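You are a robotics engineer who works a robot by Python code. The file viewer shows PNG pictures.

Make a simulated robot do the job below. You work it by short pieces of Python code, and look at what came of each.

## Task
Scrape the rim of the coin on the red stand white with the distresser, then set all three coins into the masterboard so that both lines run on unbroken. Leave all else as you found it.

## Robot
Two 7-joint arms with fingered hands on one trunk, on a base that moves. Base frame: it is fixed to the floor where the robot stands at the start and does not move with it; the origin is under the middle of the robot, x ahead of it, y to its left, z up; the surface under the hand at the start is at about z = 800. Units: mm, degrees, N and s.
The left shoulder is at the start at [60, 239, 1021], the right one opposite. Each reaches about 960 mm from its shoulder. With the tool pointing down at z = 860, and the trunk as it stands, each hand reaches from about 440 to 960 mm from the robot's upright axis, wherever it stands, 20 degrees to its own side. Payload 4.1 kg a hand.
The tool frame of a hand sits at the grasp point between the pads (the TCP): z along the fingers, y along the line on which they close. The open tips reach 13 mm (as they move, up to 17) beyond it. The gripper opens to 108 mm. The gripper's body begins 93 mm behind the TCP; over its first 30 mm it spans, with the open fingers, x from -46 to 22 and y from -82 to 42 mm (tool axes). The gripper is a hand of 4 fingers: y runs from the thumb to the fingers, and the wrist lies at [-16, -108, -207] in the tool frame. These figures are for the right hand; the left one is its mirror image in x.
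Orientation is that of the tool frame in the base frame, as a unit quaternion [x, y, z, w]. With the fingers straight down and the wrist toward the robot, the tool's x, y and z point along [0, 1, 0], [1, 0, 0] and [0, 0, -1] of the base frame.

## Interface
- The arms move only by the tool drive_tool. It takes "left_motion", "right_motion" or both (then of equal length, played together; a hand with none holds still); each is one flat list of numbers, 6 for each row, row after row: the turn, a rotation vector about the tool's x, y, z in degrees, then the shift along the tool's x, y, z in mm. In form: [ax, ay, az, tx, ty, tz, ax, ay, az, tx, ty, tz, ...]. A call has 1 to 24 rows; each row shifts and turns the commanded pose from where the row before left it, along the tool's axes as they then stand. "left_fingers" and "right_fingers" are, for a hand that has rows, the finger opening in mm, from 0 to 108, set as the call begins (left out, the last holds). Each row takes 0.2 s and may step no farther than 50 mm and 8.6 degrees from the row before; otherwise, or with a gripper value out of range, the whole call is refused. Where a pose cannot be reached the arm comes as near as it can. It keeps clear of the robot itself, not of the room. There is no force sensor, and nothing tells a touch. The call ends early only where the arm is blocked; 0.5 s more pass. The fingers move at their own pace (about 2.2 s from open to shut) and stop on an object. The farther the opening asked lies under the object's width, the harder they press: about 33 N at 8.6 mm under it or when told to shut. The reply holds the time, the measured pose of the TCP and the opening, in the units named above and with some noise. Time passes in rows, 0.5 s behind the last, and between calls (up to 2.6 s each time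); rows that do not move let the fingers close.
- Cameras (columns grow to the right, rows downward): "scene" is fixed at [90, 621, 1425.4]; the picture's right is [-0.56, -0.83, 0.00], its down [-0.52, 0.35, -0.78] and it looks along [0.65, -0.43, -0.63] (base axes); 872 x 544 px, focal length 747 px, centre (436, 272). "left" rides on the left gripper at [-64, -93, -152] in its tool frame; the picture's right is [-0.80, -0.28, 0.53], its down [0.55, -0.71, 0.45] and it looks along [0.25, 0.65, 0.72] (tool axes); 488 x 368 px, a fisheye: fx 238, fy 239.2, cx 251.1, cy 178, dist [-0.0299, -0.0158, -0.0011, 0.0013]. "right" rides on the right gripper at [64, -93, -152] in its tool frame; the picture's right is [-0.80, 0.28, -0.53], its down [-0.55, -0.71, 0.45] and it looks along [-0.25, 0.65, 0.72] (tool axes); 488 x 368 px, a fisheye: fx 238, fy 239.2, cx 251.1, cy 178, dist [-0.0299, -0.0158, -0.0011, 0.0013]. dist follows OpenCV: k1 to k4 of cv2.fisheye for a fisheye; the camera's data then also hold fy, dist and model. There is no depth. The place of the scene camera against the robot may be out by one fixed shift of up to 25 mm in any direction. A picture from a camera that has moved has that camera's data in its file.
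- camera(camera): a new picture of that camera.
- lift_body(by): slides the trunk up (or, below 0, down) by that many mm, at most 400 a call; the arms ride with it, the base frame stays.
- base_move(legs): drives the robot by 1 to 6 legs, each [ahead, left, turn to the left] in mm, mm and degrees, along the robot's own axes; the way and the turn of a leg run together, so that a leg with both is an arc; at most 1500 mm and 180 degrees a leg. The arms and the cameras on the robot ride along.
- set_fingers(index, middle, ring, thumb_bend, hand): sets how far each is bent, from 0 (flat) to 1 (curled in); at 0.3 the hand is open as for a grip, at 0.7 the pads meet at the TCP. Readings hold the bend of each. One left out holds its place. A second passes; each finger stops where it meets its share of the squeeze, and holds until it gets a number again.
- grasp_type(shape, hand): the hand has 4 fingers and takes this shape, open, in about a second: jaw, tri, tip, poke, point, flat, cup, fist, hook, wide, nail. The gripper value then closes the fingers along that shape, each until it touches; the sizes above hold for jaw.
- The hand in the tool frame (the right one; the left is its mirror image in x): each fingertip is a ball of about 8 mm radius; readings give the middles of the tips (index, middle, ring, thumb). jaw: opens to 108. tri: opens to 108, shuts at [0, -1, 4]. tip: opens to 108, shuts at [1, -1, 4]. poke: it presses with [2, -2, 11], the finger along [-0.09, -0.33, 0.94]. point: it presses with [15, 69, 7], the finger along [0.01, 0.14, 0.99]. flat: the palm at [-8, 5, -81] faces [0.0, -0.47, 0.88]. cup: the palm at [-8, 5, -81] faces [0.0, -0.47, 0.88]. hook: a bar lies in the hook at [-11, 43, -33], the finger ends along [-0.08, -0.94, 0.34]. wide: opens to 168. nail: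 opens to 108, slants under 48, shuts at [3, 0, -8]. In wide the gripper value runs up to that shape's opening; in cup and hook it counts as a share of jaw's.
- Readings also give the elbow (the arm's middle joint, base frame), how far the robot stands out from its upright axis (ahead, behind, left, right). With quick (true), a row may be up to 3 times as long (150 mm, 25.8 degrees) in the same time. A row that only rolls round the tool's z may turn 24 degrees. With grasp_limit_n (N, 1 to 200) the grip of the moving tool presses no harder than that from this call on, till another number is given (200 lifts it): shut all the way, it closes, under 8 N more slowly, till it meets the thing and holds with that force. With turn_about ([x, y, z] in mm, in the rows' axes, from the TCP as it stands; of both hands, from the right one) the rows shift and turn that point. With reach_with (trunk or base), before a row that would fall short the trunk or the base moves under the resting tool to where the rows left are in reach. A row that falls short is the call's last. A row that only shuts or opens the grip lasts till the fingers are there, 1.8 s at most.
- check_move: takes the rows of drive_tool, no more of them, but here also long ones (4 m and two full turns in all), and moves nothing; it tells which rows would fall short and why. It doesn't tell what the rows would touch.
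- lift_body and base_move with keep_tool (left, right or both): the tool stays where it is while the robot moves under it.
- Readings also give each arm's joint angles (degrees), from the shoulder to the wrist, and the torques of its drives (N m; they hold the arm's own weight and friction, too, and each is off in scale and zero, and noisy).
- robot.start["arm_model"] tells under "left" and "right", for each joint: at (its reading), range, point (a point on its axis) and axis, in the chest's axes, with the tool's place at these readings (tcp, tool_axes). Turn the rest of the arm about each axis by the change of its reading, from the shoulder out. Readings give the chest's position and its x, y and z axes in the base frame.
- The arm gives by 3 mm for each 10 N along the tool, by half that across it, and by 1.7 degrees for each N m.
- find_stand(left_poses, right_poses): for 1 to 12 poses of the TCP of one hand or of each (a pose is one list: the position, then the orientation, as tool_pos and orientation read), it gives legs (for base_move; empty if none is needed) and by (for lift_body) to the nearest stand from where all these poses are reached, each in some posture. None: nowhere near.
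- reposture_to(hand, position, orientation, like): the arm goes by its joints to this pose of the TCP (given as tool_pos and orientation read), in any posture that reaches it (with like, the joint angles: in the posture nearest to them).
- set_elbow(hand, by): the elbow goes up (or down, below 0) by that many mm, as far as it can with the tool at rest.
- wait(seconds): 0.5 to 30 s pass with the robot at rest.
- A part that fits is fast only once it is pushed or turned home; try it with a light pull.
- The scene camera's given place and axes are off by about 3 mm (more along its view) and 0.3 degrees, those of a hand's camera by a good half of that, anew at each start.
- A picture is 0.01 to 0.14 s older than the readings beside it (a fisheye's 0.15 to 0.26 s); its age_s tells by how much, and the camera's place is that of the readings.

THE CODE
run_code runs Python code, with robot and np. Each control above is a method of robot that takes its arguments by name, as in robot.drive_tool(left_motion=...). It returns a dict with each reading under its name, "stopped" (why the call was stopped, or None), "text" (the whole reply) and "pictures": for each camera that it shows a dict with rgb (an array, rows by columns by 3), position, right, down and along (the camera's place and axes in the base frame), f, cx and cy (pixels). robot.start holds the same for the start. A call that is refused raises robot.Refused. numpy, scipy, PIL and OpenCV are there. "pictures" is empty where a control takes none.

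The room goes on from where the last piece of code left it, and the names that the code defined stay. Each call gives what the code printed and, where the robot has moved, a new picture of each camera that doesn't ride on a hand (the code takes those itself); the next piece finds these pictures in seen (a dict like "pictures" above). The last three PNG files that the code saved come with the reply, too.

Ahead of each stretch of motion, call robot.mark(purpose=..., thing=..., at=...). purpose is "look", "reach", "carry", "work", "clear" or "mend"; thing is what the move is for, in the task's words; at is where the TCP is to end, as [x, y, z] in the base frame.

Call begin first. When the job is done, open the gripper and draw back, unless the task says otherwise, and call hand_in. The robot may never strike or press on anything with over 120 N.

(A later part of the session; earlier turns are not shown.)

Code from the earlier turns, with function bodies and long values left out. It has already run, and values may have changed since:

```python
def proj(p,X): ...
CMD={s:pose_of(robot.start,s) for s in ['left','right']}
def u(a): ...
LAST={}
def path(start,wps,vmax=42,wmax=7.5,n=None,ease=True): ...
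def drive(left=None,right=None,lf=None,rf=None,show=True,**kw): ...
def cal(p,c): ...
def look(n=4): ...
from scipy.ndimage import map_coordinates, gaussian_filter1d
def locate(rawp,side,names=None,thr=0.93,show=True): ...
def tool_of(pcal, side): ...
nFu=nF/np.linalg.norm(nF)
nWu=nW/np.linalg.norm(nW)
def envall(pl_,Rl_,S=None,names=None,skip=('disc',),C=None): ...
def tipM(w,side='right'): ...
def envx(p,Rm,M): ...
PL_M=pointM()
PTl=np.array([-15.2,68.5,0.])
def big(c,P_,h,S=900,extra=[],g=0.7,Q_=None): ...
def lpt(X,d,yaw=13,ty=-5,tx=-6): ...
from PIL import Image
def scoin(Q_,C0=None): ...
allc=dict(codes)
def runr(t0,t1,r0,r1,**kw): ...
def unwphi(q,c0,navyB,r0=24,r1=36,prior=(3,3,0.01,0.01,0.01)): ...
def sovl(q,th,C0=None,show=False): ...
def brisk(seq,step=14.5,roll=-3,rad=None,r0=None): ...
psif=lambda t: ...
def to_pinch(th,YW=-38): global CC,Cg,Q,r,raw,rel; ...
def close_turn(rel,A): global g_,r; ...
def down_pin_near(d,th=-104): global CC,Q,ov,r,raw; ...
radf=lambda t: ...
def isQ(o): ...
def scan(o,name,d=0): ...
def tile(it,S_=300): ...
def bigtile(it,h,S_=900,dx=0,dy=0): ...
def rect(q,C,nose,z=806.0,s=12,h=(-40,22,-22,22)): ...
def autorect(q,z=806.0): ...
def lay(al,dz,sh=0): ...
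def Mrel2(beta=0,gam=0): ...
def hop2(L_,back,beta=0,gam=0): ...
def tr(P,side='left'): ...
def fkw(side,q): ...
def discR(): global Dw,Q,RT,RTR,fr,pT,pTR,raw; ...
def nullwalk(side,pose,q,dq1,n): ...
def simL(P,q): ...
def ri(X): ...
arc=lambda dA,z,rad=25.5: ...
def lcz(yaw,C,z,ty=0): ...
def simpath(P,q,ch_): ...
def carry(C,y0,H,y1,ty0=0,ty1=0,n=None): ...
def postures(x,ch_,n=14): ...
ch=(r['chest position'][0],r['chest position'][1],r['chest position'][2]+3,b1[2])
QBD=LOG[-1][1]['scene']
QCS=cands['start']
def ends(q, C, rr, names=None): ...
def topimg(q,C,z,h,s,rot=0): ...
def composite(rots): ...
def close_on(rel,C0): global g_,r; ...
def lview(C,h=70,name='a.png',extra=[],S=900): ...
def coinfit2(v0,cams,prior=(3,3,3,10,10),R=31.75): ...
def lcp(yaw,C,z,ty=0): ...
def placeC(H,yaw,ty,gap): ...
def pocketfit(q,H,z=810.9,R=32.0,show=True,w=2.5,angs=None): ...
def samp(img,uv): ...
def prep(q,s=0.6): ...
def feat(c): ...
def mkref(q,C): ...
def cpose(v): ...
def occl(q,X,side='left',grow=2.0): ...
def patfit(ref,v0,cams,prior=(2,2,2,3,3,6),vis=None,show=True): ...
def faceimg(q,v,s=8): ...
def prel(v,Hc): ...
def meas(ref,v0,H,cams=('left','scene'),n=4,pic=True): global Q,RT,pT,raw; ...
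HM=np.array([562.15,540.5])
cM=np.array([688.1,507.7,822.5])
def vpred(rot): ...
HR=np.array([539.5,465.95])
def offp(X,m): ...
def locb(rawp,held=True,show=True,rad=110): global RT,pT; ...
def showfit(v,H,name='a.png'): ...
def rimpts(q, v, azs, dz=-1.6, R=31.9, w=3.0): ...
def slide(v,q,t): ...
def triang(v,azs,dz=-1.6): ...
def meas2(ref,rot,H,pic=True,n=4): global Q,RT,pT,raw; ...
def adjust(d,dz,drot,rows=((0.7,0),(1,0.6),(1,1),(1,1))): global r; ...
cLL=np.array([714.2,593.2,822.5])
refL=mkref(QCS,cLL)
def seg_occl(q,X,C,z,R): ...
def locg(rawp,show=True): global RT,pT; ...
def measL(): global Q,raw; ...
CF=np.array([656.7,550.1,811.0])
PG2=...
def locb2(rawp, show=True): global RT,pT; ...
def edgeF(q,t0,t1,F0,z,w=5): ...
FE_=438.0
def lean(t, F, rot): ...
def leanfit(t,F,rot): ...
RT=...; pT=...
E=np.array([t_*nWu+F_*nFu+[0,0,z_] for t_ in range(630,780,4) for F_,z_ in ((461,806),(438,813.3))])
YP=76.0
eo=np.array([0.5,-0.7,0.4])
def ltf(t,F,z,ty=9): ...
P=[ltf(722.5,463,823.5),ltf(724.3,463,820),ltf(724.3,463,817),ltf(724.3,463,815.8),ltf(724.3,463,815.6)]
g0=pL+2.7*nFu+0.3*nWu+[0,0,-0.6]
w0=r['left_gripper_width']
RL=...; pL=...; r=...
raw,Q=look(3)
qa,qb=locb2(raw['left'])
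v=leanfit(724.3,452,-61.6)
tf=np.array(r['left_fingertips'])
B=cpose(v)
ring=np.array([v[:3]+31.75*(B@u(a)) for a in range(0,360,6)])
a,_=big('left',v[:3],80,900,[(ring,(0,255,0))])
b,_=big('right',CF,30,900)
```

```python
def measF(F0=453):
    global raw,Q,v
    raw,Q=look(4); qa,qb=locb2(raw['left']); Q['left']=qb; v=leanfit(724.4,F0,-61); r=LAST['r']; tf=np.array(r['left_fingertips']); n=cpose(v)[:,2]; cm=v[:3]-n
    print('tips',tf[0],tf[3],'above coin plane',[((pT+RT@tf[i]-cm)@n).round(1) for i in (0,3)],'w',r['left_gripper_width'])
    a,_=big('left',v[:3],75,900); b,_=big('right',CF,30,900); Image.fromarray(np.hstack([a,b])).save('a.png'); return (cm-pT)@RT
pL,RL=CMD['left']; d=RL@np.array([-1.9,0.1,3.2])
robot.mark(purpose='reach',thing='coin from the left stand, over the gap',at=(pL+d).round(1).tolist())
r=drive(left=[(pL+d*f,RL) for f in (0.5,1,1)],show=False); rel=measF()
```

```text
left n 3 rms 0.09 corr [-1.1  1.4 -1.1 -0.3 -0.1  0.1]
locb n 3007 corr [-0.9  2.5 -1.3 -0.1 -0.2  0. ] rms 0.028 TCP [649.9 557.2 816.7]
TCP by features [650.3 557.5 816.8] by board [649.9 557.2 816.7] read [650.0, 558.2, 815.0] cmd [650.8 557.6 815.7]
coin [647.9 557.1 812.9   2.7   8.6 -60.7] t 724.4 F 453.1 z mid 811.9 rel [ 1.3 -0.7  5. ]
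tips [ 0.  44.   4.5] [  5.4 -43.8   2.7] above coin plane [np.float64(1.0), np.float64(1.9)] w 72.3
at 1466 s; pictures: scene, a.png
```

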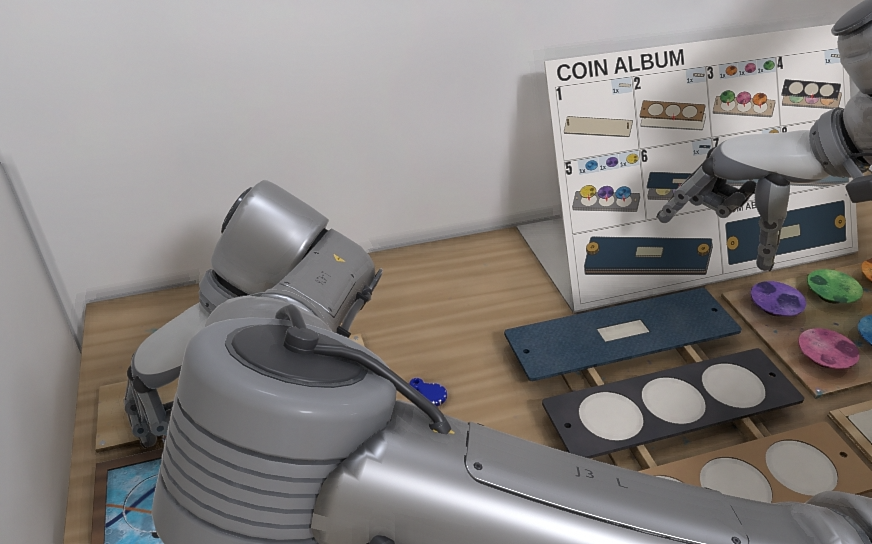

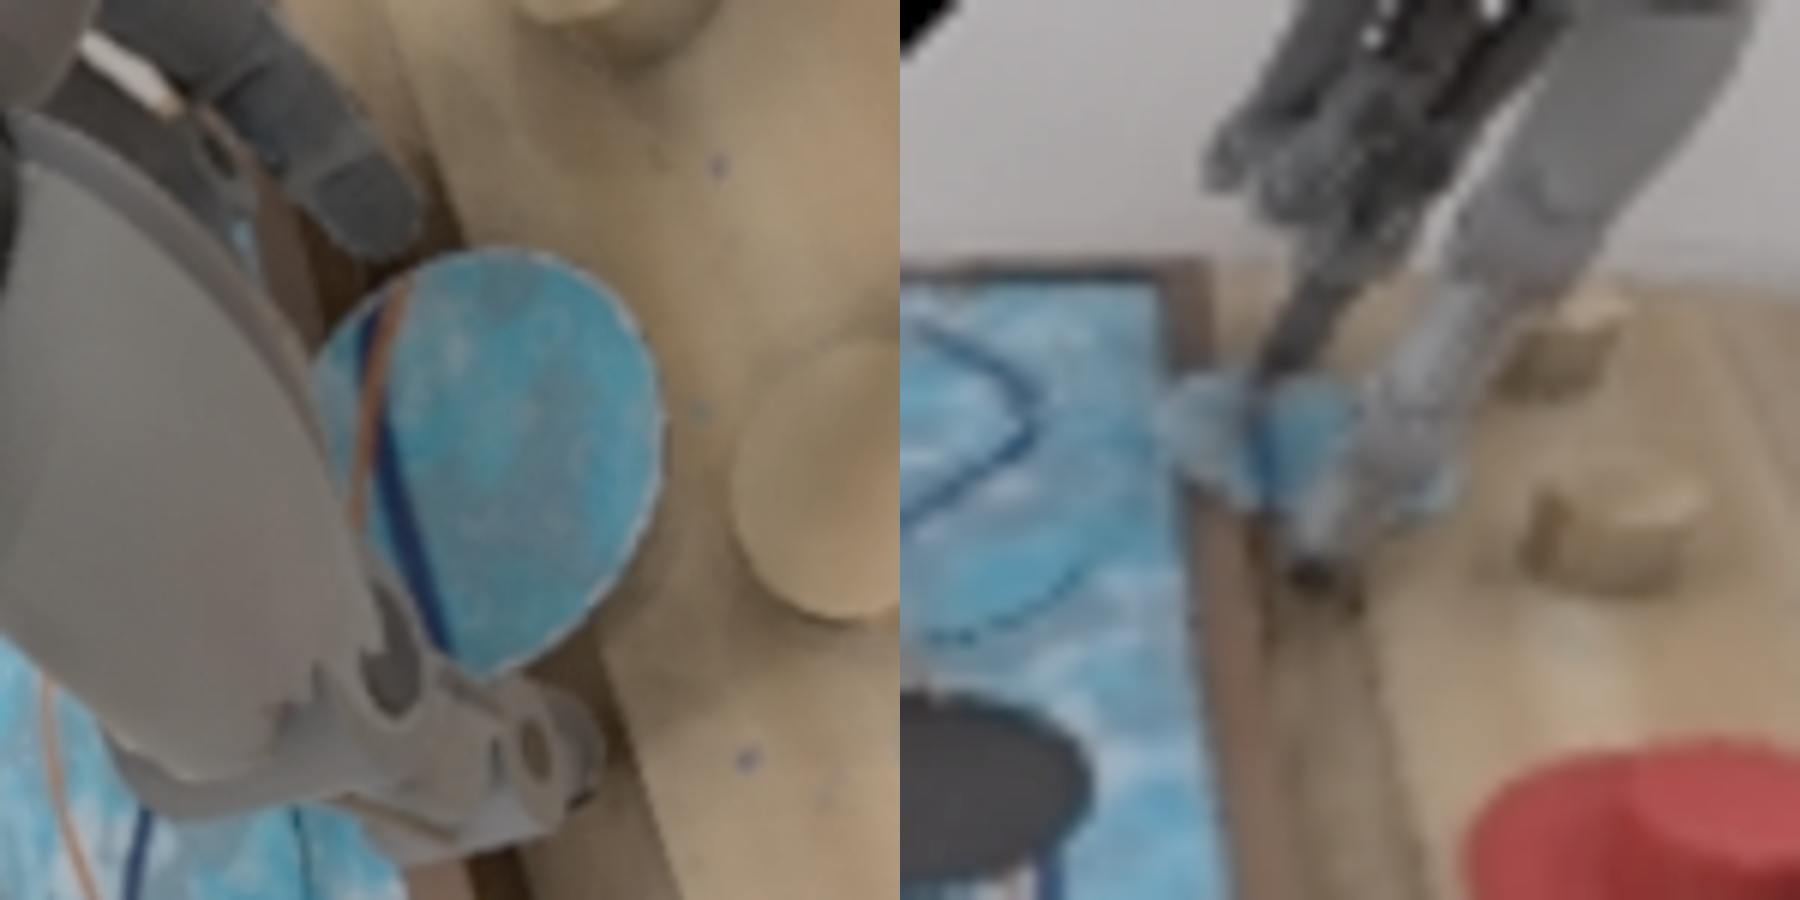

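```python
pL,RL=CMD['left']; g_=(pL+RL@np.array([-0.5,-0.3,0.9]),RL)
r=drive(left=[g_,g_],show=False); rel=measF()
if 3.6<rel[2]<4.45 and abs(rel[0]-1.9)<0.9:
    r=drive(left=[g_]*6,lf=55,grasp_limit_n=3,show=False); rel=measF()
```

```text
few features ['b2', 'b6']
locb n 2988 corr [-0.2  0.5 -1.1 -0.1 -0.1  0. ] rms 0.027 TCP [650.7 556.6 815.8]
TCP by features [651.3 557.7 815. ] by board [650.7 556.6 815.8] read [650.7, 557.6, 814.7] cmd [651.1 557.2 814.7]
coin [648.1 557.4 812.9   2.7   8.5 -60.5] t 724.7 F 453.2 z mid 811.9 rel [2.2 0.1 4.3]
tips [ 0.  44.   4.5] [  5.4 -43.8   2.7] above coin plane [np.float64(0.3), np.float64(1.1)] w 72.3
few features ['b2', 'b6']
locb n 3111 corr [ 0.6  0.8 -0.5 -0.1 -0.1 -0. ] rms 0.028 TCP [650.8 556.4 814.8]
TCP by features [651.2 557.6 815. ] by board [650.8 556.4 814.8] read [650.6, 557.5, 814.7] cmd [651.1 557.2 814.7]
coin [647.9 557.1 812.9   2.7   8.6 -59.8] t 724.3 F 453.1 z mid 811.9 rel [ 2.6 -0.1  3.3]
tips [ 0.  37.2  3.6] [  3.9 -38.8   2.3] above coin plane [np.float64(0.1), np.float64(0.6)] w 62.0
at 1468 s; pictures: scene, a.png
```

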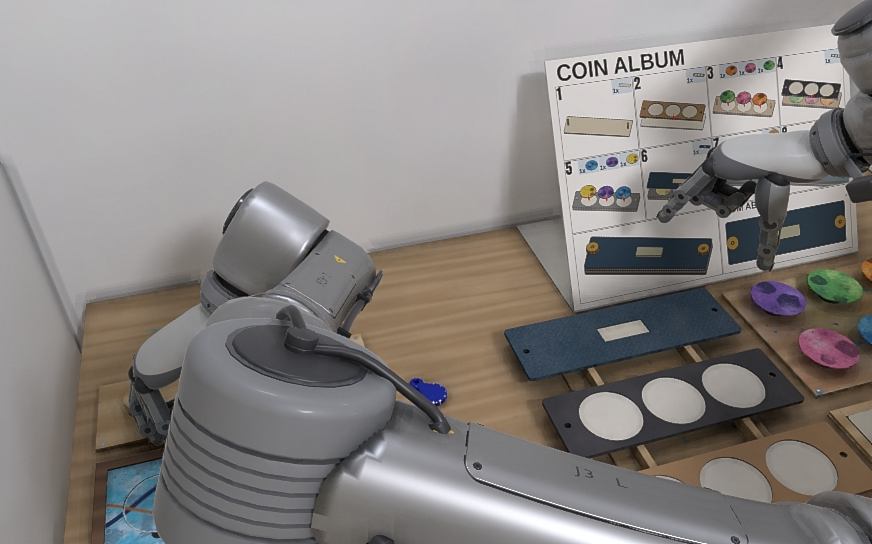

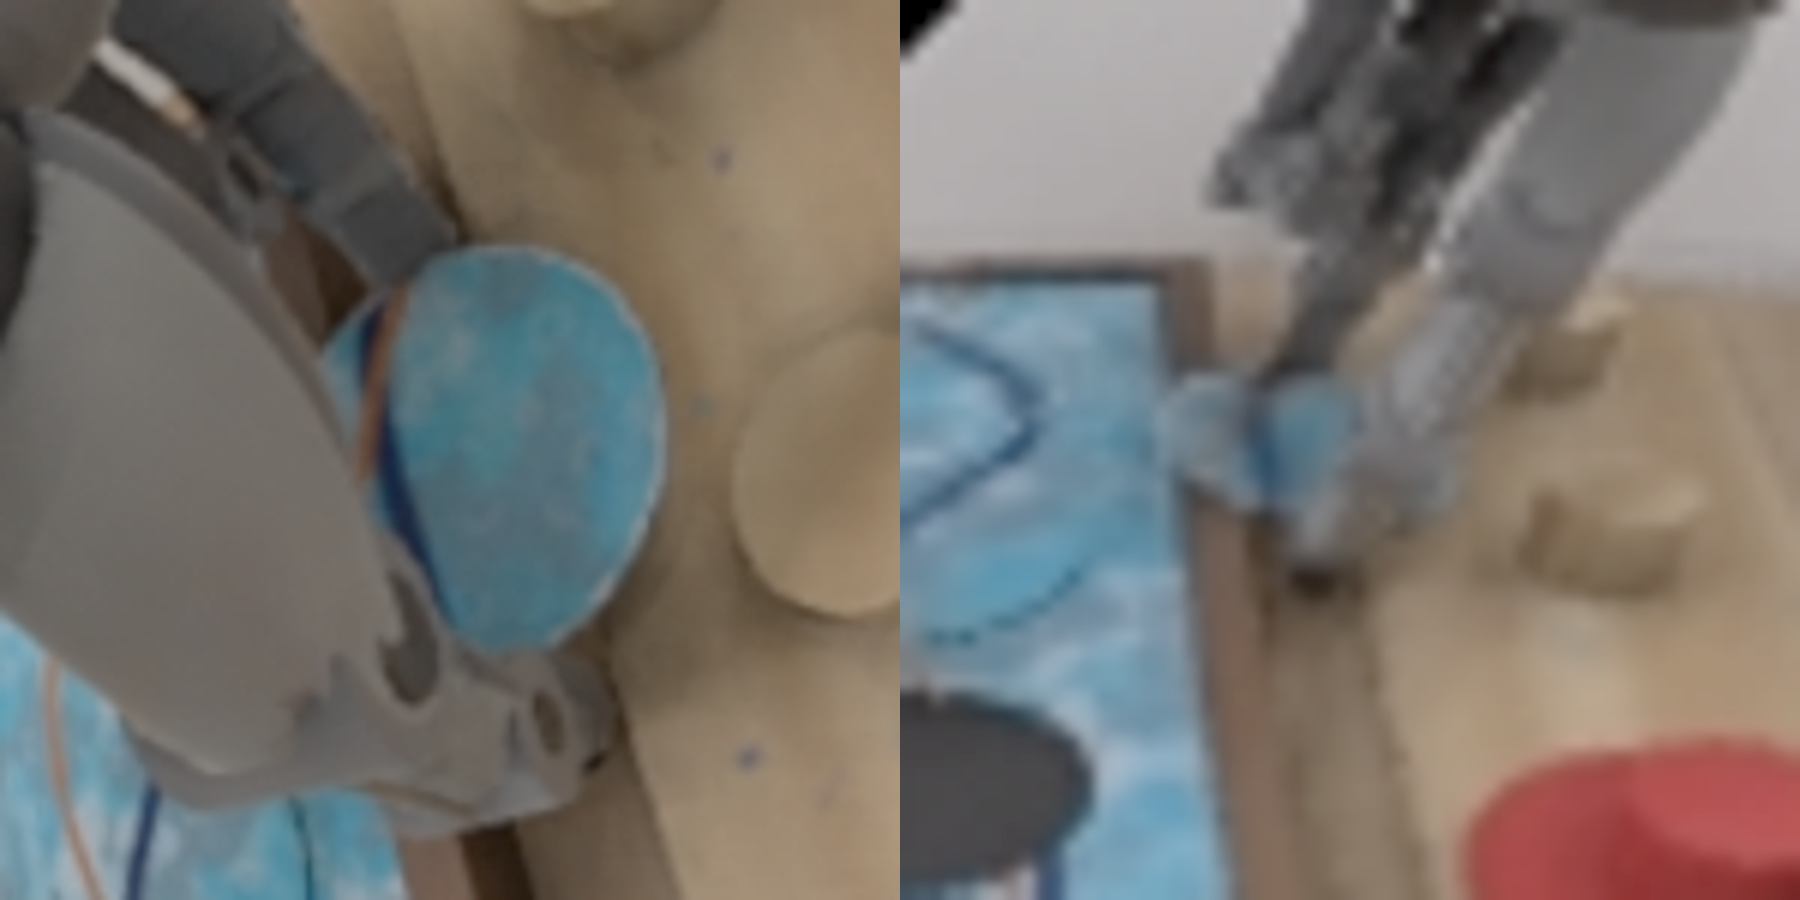

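```python
cL=np.array([2.3,-0.1,3.7]); pL,RL=CMD['left']; Cc0=pL+RL@cL; YW=76-145.3; Ht=placeC(HR,YW,18,1.5)-[0.5,0]
robot.mark(purpose='carry',thing='coin from the left stand, into the right pocket of the masterboard',at=lcp(YW,Ht,820,18)[0].round(1).tolist())
up_=[(pL+[0,0,z],RL) for z in (1,3,7,12,16)]
wp=[lcp(76-145.3*s_,Cc0[:2]+(Ht-Cc0[:2])*min(1,s_*1.25),830,9+9*s_) for s_ in (0.12,0.4,0.7,0.93)]+[lcp(YW,Ht,825.5,18)]
P=path(up_[-1],wp,vmax=18,wmax=7.2); P+=[P[-1]]
s=simpath(up_+P,np.array(r['left_joint angles'],float),ch); print(len(P),tr(up_+P),s,[envx(*x,tipM(63,'left'))[:2] for x in P[::3]])
assert tr(up_+P)=='OK' and s[1]>110
r=drive(left=up_,show=False); print(r['left_gripper_width'])
if r['left_gripper_width']>60.5:
    r=drive(left=P); v=meas2(refL,-205.5,HR)
else:
    raw,Q=look(2); a,_=big('left',CF,90,900); b,_=big('right',CF,30,900); Image.fromarray(np.hstack([a,b])).save('a.png')
```

```text
24 OK (np.float64(0.3), 202, 14, 21, array([ 103.4,   91.8, -113.7,  120.7,  121.4,  -27.8,  -56.9])) [(np.float64(11.8), 'frame'), (np.float64(8.4), 'frame'), (np.float64(8.3), 'frame'), (np.float64(8.4), 'frame'), (np.float64(8.3), 'frame'), (np.float64(8.5), 'frame'), (np.float64(8.5), 'frame'), (np.float64(5.4), 'frame')]
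62.7
t 1474.8 stopped None chest [18.1, 49.7, 1018.7]
left [535.9 464.8 828.8] err [0.3 0.1 0.5] rot [0.1 0.2 0.1] w 62.7 tips [[-1.1, 37.1, 3.9], [8.4, -3.7, -56.8], [27.3, -5.9, -65.0], [3.9, -38.8, 2.3]] bend [0.48, 0.97, 0.99, 0.45] 
   q [103.4, 92.5, -112.5, 121.9, 119.1, -28.5, -54.1] tau [15.47, 0.95, 11.04, -2.47, -0.44, 0.43, 0.22]
locb n 5048 corr [ 0.5  0.3 -1.2  0.2 -0.4  0.3] rms 0.037 TCP [535.6 464.3 829.5]
('left',) [ 538.3  465.3  827.7    7.1  -17.7 -205.4] n [np.int64(4456)] rms 0.072
read [535.9, 464.8, 828.8] cmd [535.6 464.7 828.3] w 62.7
tilt 19.1 az -158  offset along 1.32 (edge at r=31.33) lateral 0.14  low corner z 815.6  centre z 826.8 turn -205.4
tilt 19.1 az -158  offset along 0.46 (edge at r=30.47) lateral 0.93  low corner z 814.6  centre z 825.8 turn -205.4
tilt 19.1 az -158  offset along -0.41 (edge at r=29.60) lateral 1.73  low corner z 813.6  centre z 824.8 turn -205.4
at 1475 s; pictures: scene, a.png
```

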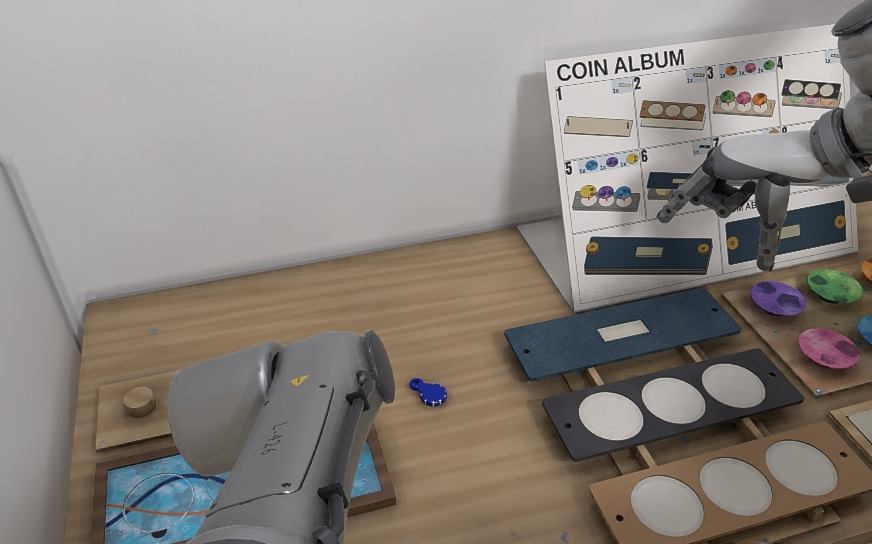

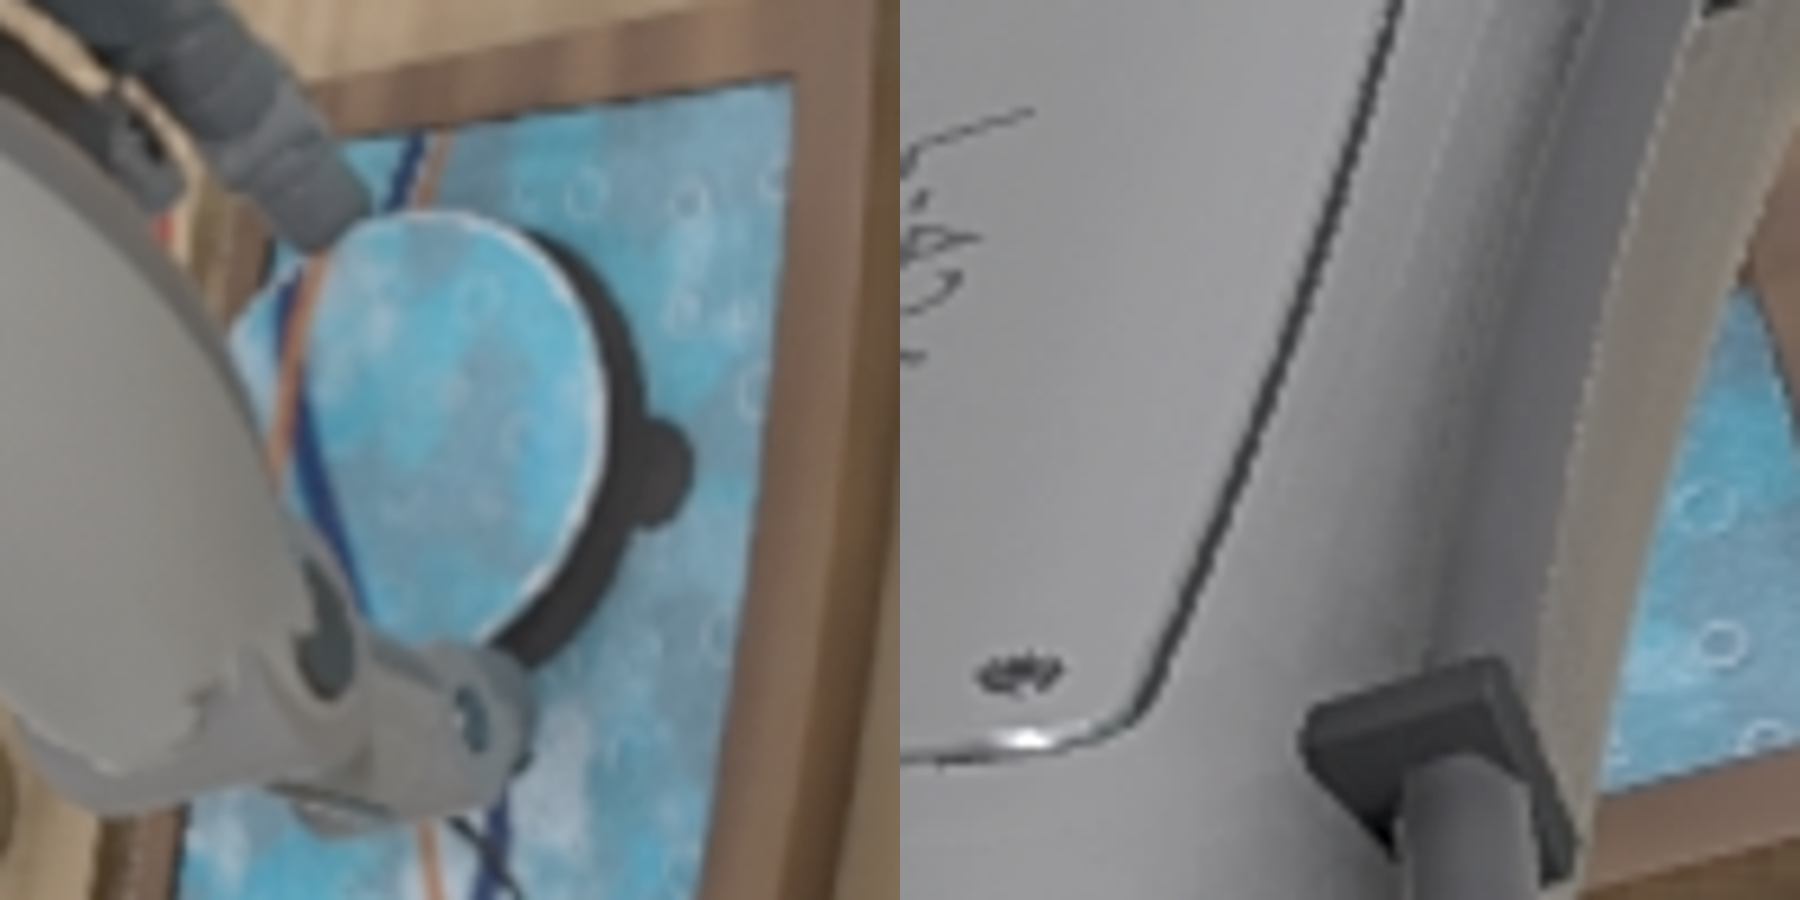

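```python
adjust(-0.4*u(-158)-0.2*u(-68),-5.4,0,rows=((1,0.35),(1,0.7),(1,0.92),(1,1),(1,1)))
v=meas2(refL,-205.5,HR)
print(ends(QCS,np.r_[cLL[:2],823.5],[24,25.2,26.4,27.6,28.8]))
print(ends(QBD,np.r_[HR-[0.45,0],810.9],[37.5,36.3,35.1,33.9]))
```

```text
locb n 4911 corr [ 0.2  0.2 -0.1  0.1 -0.  -0. ] rms 0.041 TCP [535.6 465.8 824.1]
('left',) [ 538.6  466.9  822.2    7.2  -17.3 -205. ] n [np.int64(4411)] rms 0.071
read [534.3, 466.4, 823.4] cmd [535.9 465.  822.9] w 62.1
tilt 18.8 az -158  offset along 0.48 (edge at r=30.54) lateral -1.26  low corner z 810.2  centre z 821.3 turn -205.0
tilt 18.8 az -158  offset along -0.37 (edge at r=29.69) lateral -0.47  low corner z 809.2  centre z 820.3 turn -205.0
tilt 18.8 az -158  offset along -1.22 (edge at r=28.84) lateral 0.33  low corner z 808.2  centre z 819.3 turn -205.0
{'navy': [(np.float64(-64.2), np.float64(0.77)), (np.float64(142.1), np.float64(-1.59))], 'orange': [(np.float64(-89.8), np.float64(1.6)), (np.float64(131.4), np.float64(-1.91))]}
{'navy': [(np.float64(-60.8), np.float64(-1.34)), (np.float64(89.3), np.float64(0.3)), (np.float64(162.7), np.float64(0.08))], 'orange': [(np.float64(-72.3), np.float64(-1.37)), (np.float64(64.3), np.float64(0.97))]}
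at 1476 s; pictures: scene, a.png
```

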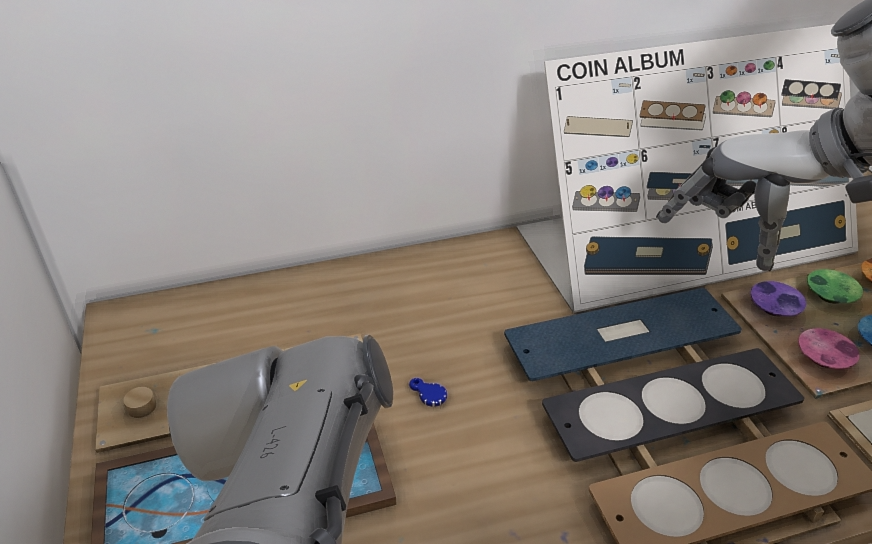

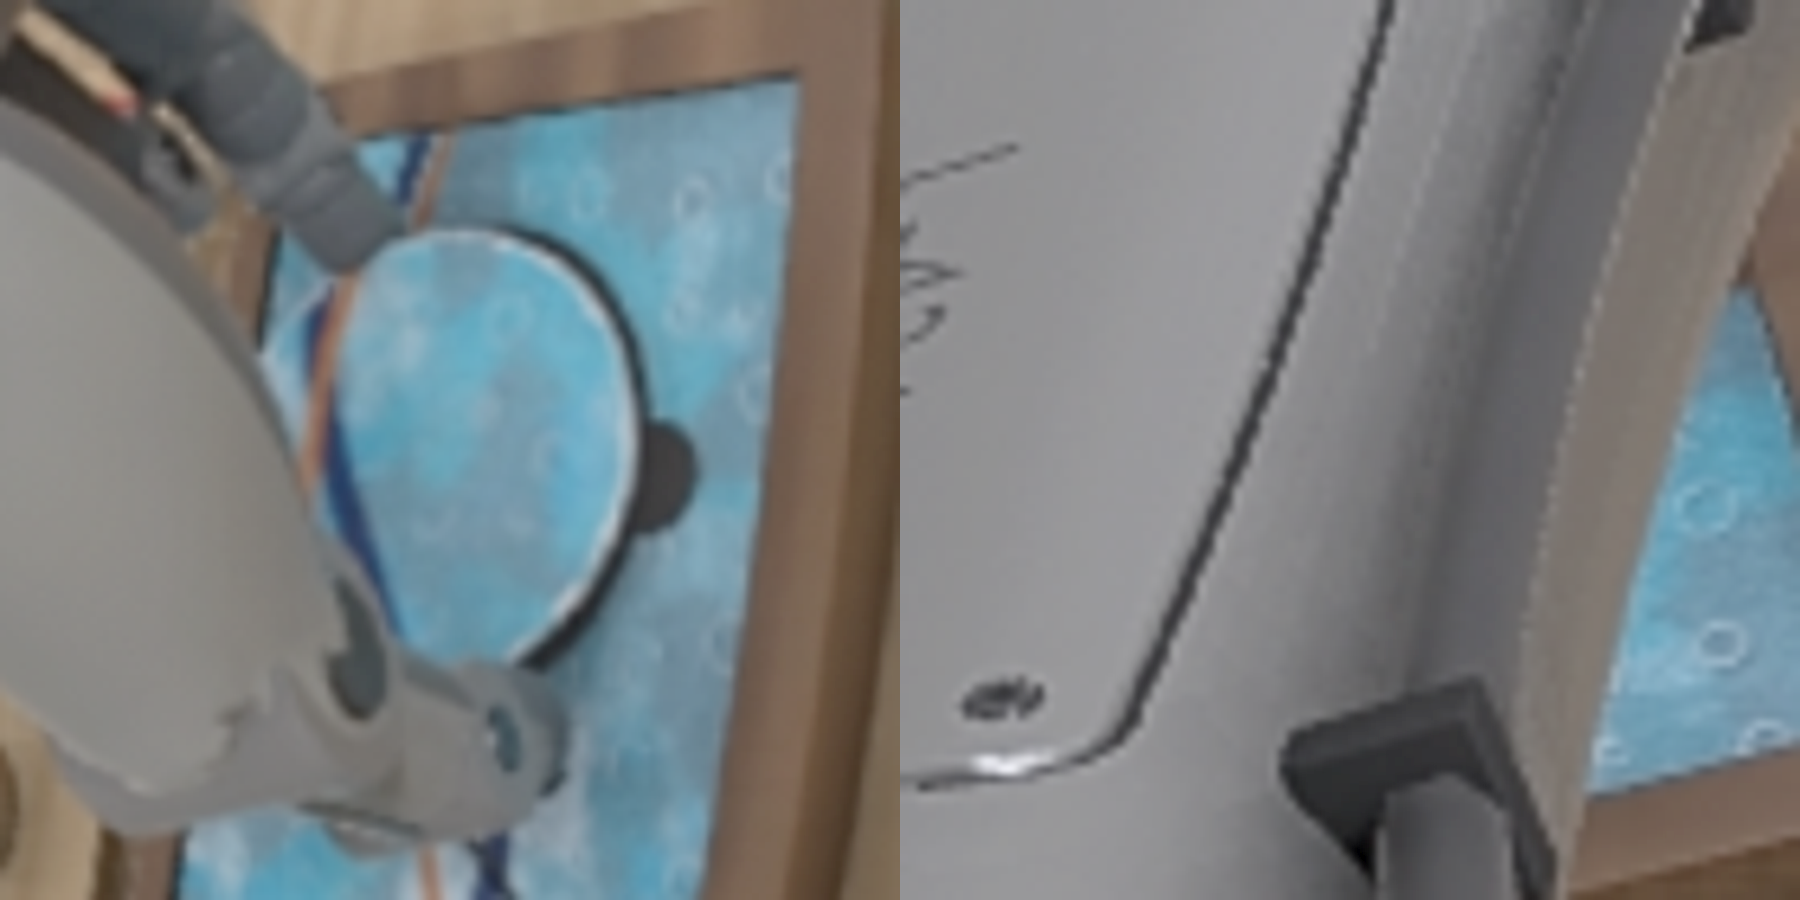

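```python
adjust(1.5*u(-158)+0.9*u(-68),-0.4,0,rows=((0.6,1),(1,1),(1,1)))
v=meas2(refL,-205,HR)
```

```text
locb n 4722 corr [-0.1  1.4 -0.1  0.2 -0.  -0.1] rms 0.04 TCP [535.4 463.9 823.5]
('left',) [ 538.8  465.3  821.6    7.6  -17.5 -204.1] n [np.int64(4358)] rms 0.068
read [532.9, 463.9, 823.2] cmd [534.8 463.6 822.5] w 61.9
tilt 19.1 az -157  offset along 0.92 (edge at r=30.92) lateral 0.32  low corner z 809.5  centre z 820.7 turn -204.1
tilt 19.1 az -157  offset along 0.09 (edge at r=30.09) lateral 1.13  low corner z 808.5  centre z 819.7 turn -204.1
tilt 19.1 az -157  offset along -0.75 (edge at r=29.25) lateral 1.93  low corner z 807.5  centre z 818.7 turn -204.1
at 1477 s; pictures: scene, a.png
```

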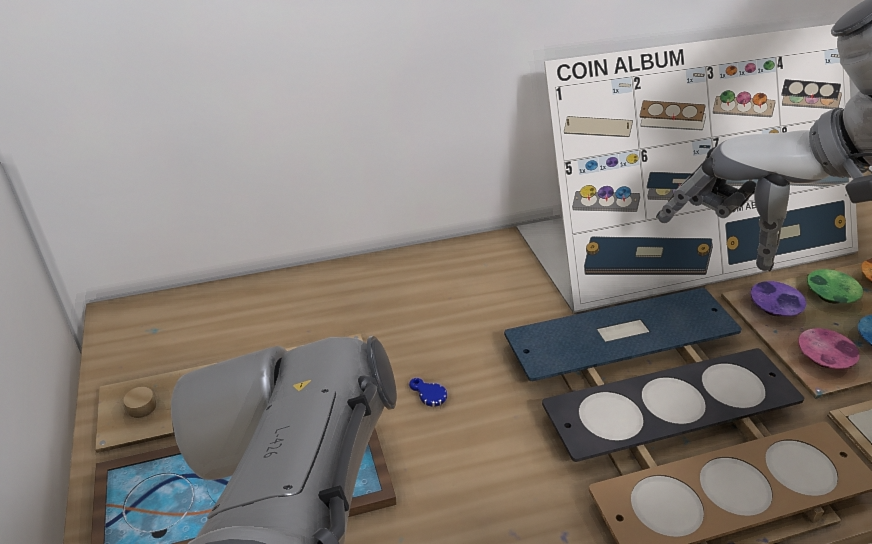

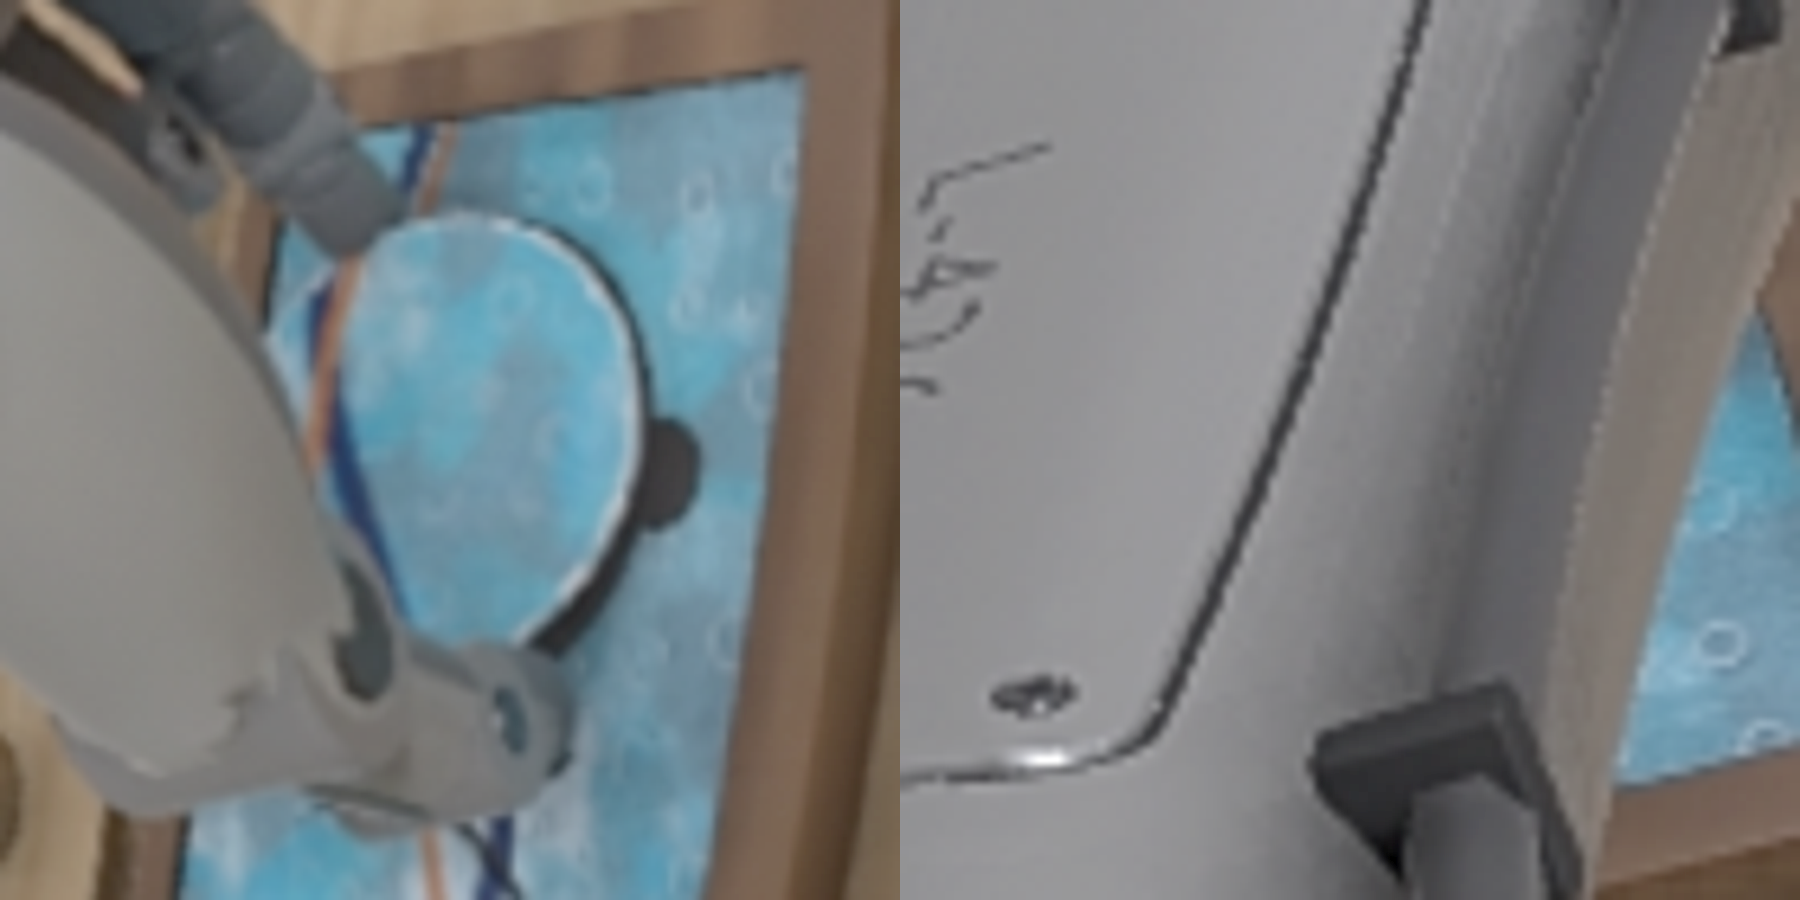

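```python
adjust(1.2*u(-157)-0.5*u(-67),0.2,-0.4,rows=((1,1),(1,1)))
v=meas2(refL,-204.5,HR,pic=False,n=2); a0,_=big('left',np.r_[HR,813],70,900)
pL,RL=CMD['left']
robot.mark(purpose='clear',thing='coin from the left stand, in the right pocket',at=(pL+[0,0,22]).round(1).tolist())
r=drive(left=[(pL+[0,0,z],RL) for z in (0,0,0.5,2,6,14,22)],lf=73,show=False); print(r['left_gripper_width'])
raw,Q=look(4); Q['left']=locb(raw['left'],held=False)
v=patfit(refL,np.r_[HR,811.2,0,0,-204.5],('left',),prior=(3,3,0.4,1.5,1.5,4)); print('offset',(v[:2]-HR).round(1))
a,_=big('left',np.r_[HR,811],70,900); Image.fromarray(np.hstack([a0,a])).save('a.png')
```

```text
locb n 4556 corr [-1.   0.2 -0.2 -0.2  0.1 -0.2] rms 0.04 TCP [534.  463.5 823.6]
('left',) [ 537.4  464.7  821.7    7.4  -17.9 -204.3] n [np.int64(4367)] rms 0.07
read [532.7, 464.1, 823.6] cmd [533.5 463.6 822.7] w 61.9
tilt 19.3 az -157  offset along 2.40 (edge at r=32.35) lateral 0.31  low corner z 809.5  centre z 820.8 turn -204.3
tilt 19.3 az -157  offset along 1.54 (edge at r=31.50) lateral 1.11  low corner z 808.5  centre z 819.8 turn -204.3
tilt 19.3 az -157  offset along 0.69 (edge at r=30.65) lateral 1.92  low corner z 807.5  centre z 818.8 turn -204.3
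75.3
locb n 6638 corr [ 0.5  1.1 -0.5  0.1 -0.2  0. ] rms 0.036 TCP [533.2 464.1 844.5]
('left',) [ 539.   465.   811.4   -1.3    0.6 -205.3] n [np.int64(5666)] rms 0.024
offset [-0.5 -0.9]
at 1480 s; pictures: scene, a.png
```

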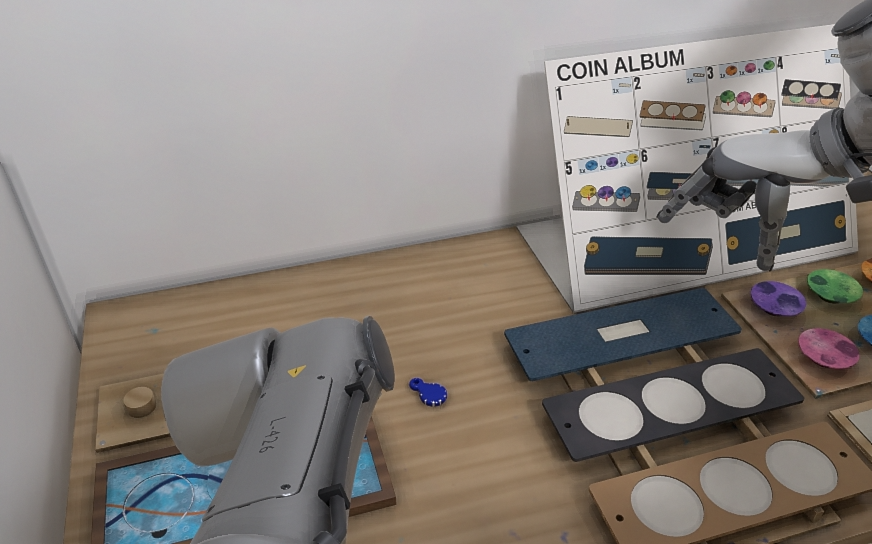

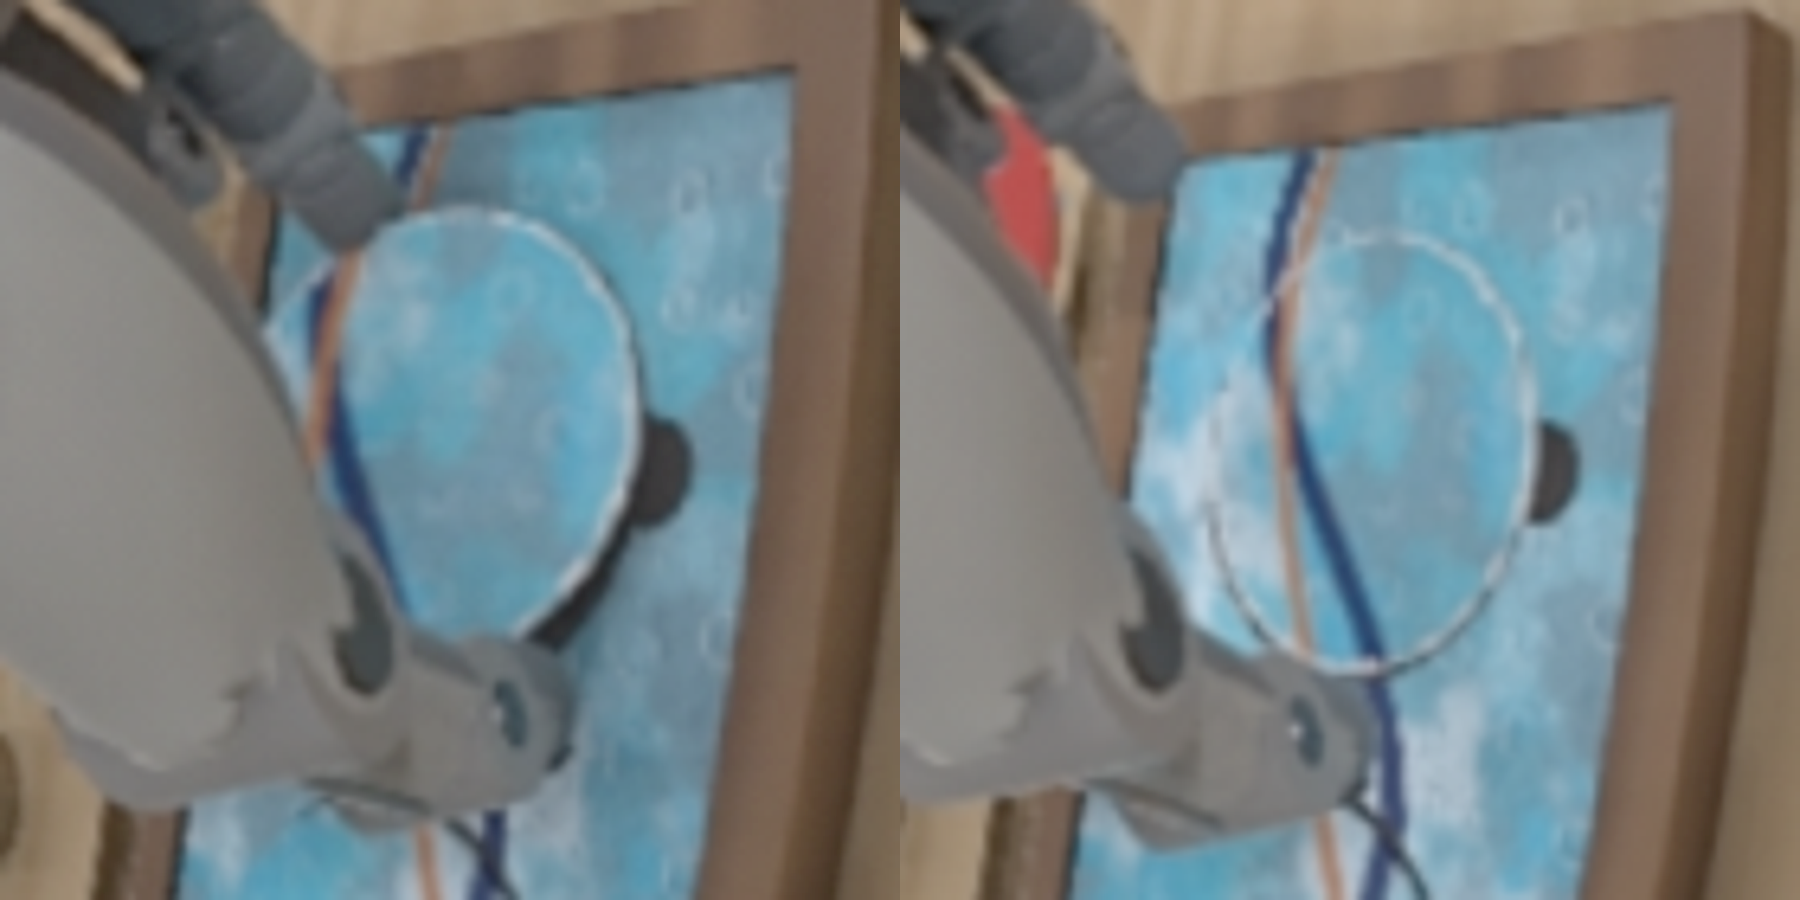

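```python
vL_=v.copy(); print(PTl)
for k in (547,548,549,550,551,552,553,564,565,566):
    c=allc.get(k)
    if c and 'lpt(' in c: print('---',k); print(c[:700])
p,Rm=lpt(np.r_[HR,811.5],8,yaw=15); print(p,[(p+Rm@np.array(x))[2].round(1) for x in ((10,40,-12),(28,40,-12),(0,-30,-20),PTl)])
q0=np.array(LAST['r']['left_joint angles'],float)
for yw in (-20,0,15,30):
    P=path(CMD['left'],[lpt(np.r_[HR,811.5],-22,yaw=yw),lpt(np.r_[HR,811.5],-4,yaw=yw)],vmax=25,wmax=7.8); P2=P+[lpt(np.r_[HM,811.5],0,yaw=yw)]
    print(yw,len(P),tr(P2),simpath(P2,q0,ch))
```

```text
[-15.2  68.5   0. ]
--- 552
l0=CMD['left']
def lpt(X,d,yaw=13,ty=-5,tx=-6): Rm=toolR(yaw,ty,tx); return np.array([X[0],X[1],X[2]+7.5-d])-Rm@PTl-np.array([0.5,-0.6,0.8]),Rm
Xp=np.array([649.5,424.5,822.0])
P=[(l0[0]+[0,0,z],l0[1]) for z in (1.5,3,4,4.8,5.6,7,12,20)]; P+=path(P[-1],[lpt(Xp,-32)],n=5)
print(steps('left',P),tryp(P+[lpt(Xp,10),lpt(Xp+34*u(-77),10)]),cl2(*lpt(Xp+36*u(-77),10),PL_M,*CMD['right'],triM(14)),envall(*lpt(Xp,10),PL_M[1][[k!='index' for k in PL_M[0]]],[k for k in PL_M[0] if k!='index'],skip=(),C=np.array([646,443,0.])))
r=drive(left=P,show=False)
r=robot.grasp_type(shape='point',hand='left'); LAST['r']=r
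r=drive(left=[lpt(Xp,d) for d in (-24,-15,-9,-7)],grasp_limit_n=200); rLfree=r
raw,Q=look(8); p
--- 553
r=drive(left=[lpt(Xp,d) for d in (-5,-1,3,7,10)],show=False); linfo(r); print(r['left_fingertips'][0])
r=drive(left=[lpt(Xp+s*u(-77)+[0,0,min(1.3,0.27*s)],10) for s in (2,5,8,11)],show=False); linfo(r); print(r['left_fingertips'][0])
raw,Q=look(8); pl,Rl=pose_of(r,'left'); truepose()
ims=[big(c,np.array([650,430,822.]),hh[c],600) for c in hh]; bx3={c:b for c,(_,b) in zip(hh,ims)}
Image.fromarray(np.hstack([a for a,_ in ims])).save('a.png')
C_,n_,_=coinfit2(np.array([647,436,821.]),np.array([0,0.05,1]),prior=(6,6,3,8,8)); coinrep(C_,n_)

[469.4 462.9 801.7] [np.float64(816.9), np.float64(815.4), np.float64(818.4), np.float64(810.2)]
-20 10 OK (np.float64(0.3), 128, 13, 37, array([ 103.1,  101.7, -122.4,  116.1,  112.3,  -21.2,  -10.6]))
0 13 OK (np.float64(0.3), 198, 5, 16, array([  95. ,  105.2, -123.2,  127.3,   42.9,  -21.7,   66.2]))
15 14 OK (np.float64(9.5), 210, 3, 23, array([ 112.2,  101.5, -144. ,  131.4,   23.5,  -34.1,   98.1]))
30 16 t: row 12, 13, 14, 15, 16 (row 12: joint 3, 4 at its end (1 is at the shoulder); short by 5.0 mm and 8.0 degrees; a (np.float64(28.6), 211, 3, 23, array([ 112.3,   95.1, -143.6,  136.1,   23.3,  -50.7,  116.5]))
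at 1480 s; pictures: scene
```

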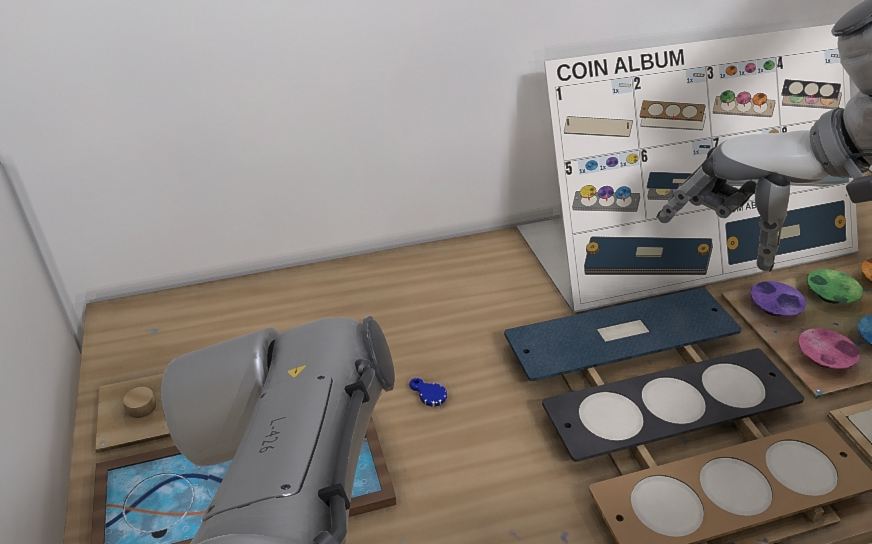

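```python
nn=[k for k in PL_M[0] if k!='index']; SS=PL_M[1][[k!='index' for k in PL_M[0]]]
for ty in (8,15):
  for yw in (-50,-35,-20,-5,10):
    f=lambda H,d:lpt(np.r_[H,811.3],d,yaw=yw,ty=ty,tx=-3)
    P=path(CMD['left'],[f(HR,-22),f(HR,8)],vmax=25,wmax=7.8); P2=P+path(P[-1],[f(HM,8)],vmax=20)
    print(ty,yw,tr(P2)[:30],simpath(P2,q0,ch),envall(*f(HR,8),SS,nn,skip=(),C=np.array([657,400,0.])))
```

```text
8 -50 OK (np.float64(0.2), 80, 24, 5, array([  93.6,   94.7, -108.2,  100. ,  138.5,  -38.1,  -64.4])) (np.float64(10.7), 'frame', 'curl')
8 -35 OK (np.float64(0.3), 124, 15, 13, array([ 101.4,   99.6, -119.4,  114.1,  111.7,  -24.5,  -28.5])) (np.float64(10.7), 'frame', 'curl')
8 -20 OK (np.float64(0.3), 172, 8, 15, array([ 101.1,  102.8, -125.4,  123.7,   65.1,  -21.6,   24.4])) (np.float64(10.7), 'frame', 'curl')
8 -5 OK (np.float64(0.3), 209, 3, 18, array([ 100.5,  102.5, -127.6,  128.9,   39.1,  -31.3,   60.3])) (np.float64(10.7), 'frame', 'curl')
8 10 OK (np.float64(15.1), 211, 3, 20, array([ 114.3,   96.9, -144. ,  132.7,   29.4,  -43.3,   86.2])) (np.float64(10.7), 'frame', 'curl')
15 -50 OK (np.float64(0.3), 101, 20, 8, array([  95.6,   97.6, -111. ,  106.9,  129.7,  -30. ,  -60.8])) (np.float64(13.2), 'frame', 'curl')
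15 -35 OK (np.float64(0.3), 147, 11, 16, array([ 103.2,  101.5, -125. ,  119.9,   86.7,  -19. ,  -10.8])) (np.float64(13.2), 'frame', 'curl')
15 -20 OK (np.float64(0.2), 196, 6, 17, array([  97.2,  103.3, -123.8,  126.1,   45.5,  -24.3,   37.4])) (np.float64(13.2), 'frame', 'curl')
15 -5 OK (np.float64(5.0), 210, 3, 19, array([ 113.8,   99.5, -144. ,  130. ,   27.7,  -35.4,   68.3])) (np.float64(13.2), 'frame', 'curl')
15 10 t: row 11 (row 11: joint 4, 6  (np.float64(20.9), 211, 3, 21, array([ 114.2,   93.7, -144. ,  134.3,   27.7,  -50.8,   86.5])) (np.float64(13.2), 'frame', 'curl')
at 1480 s; pictures: scene
```

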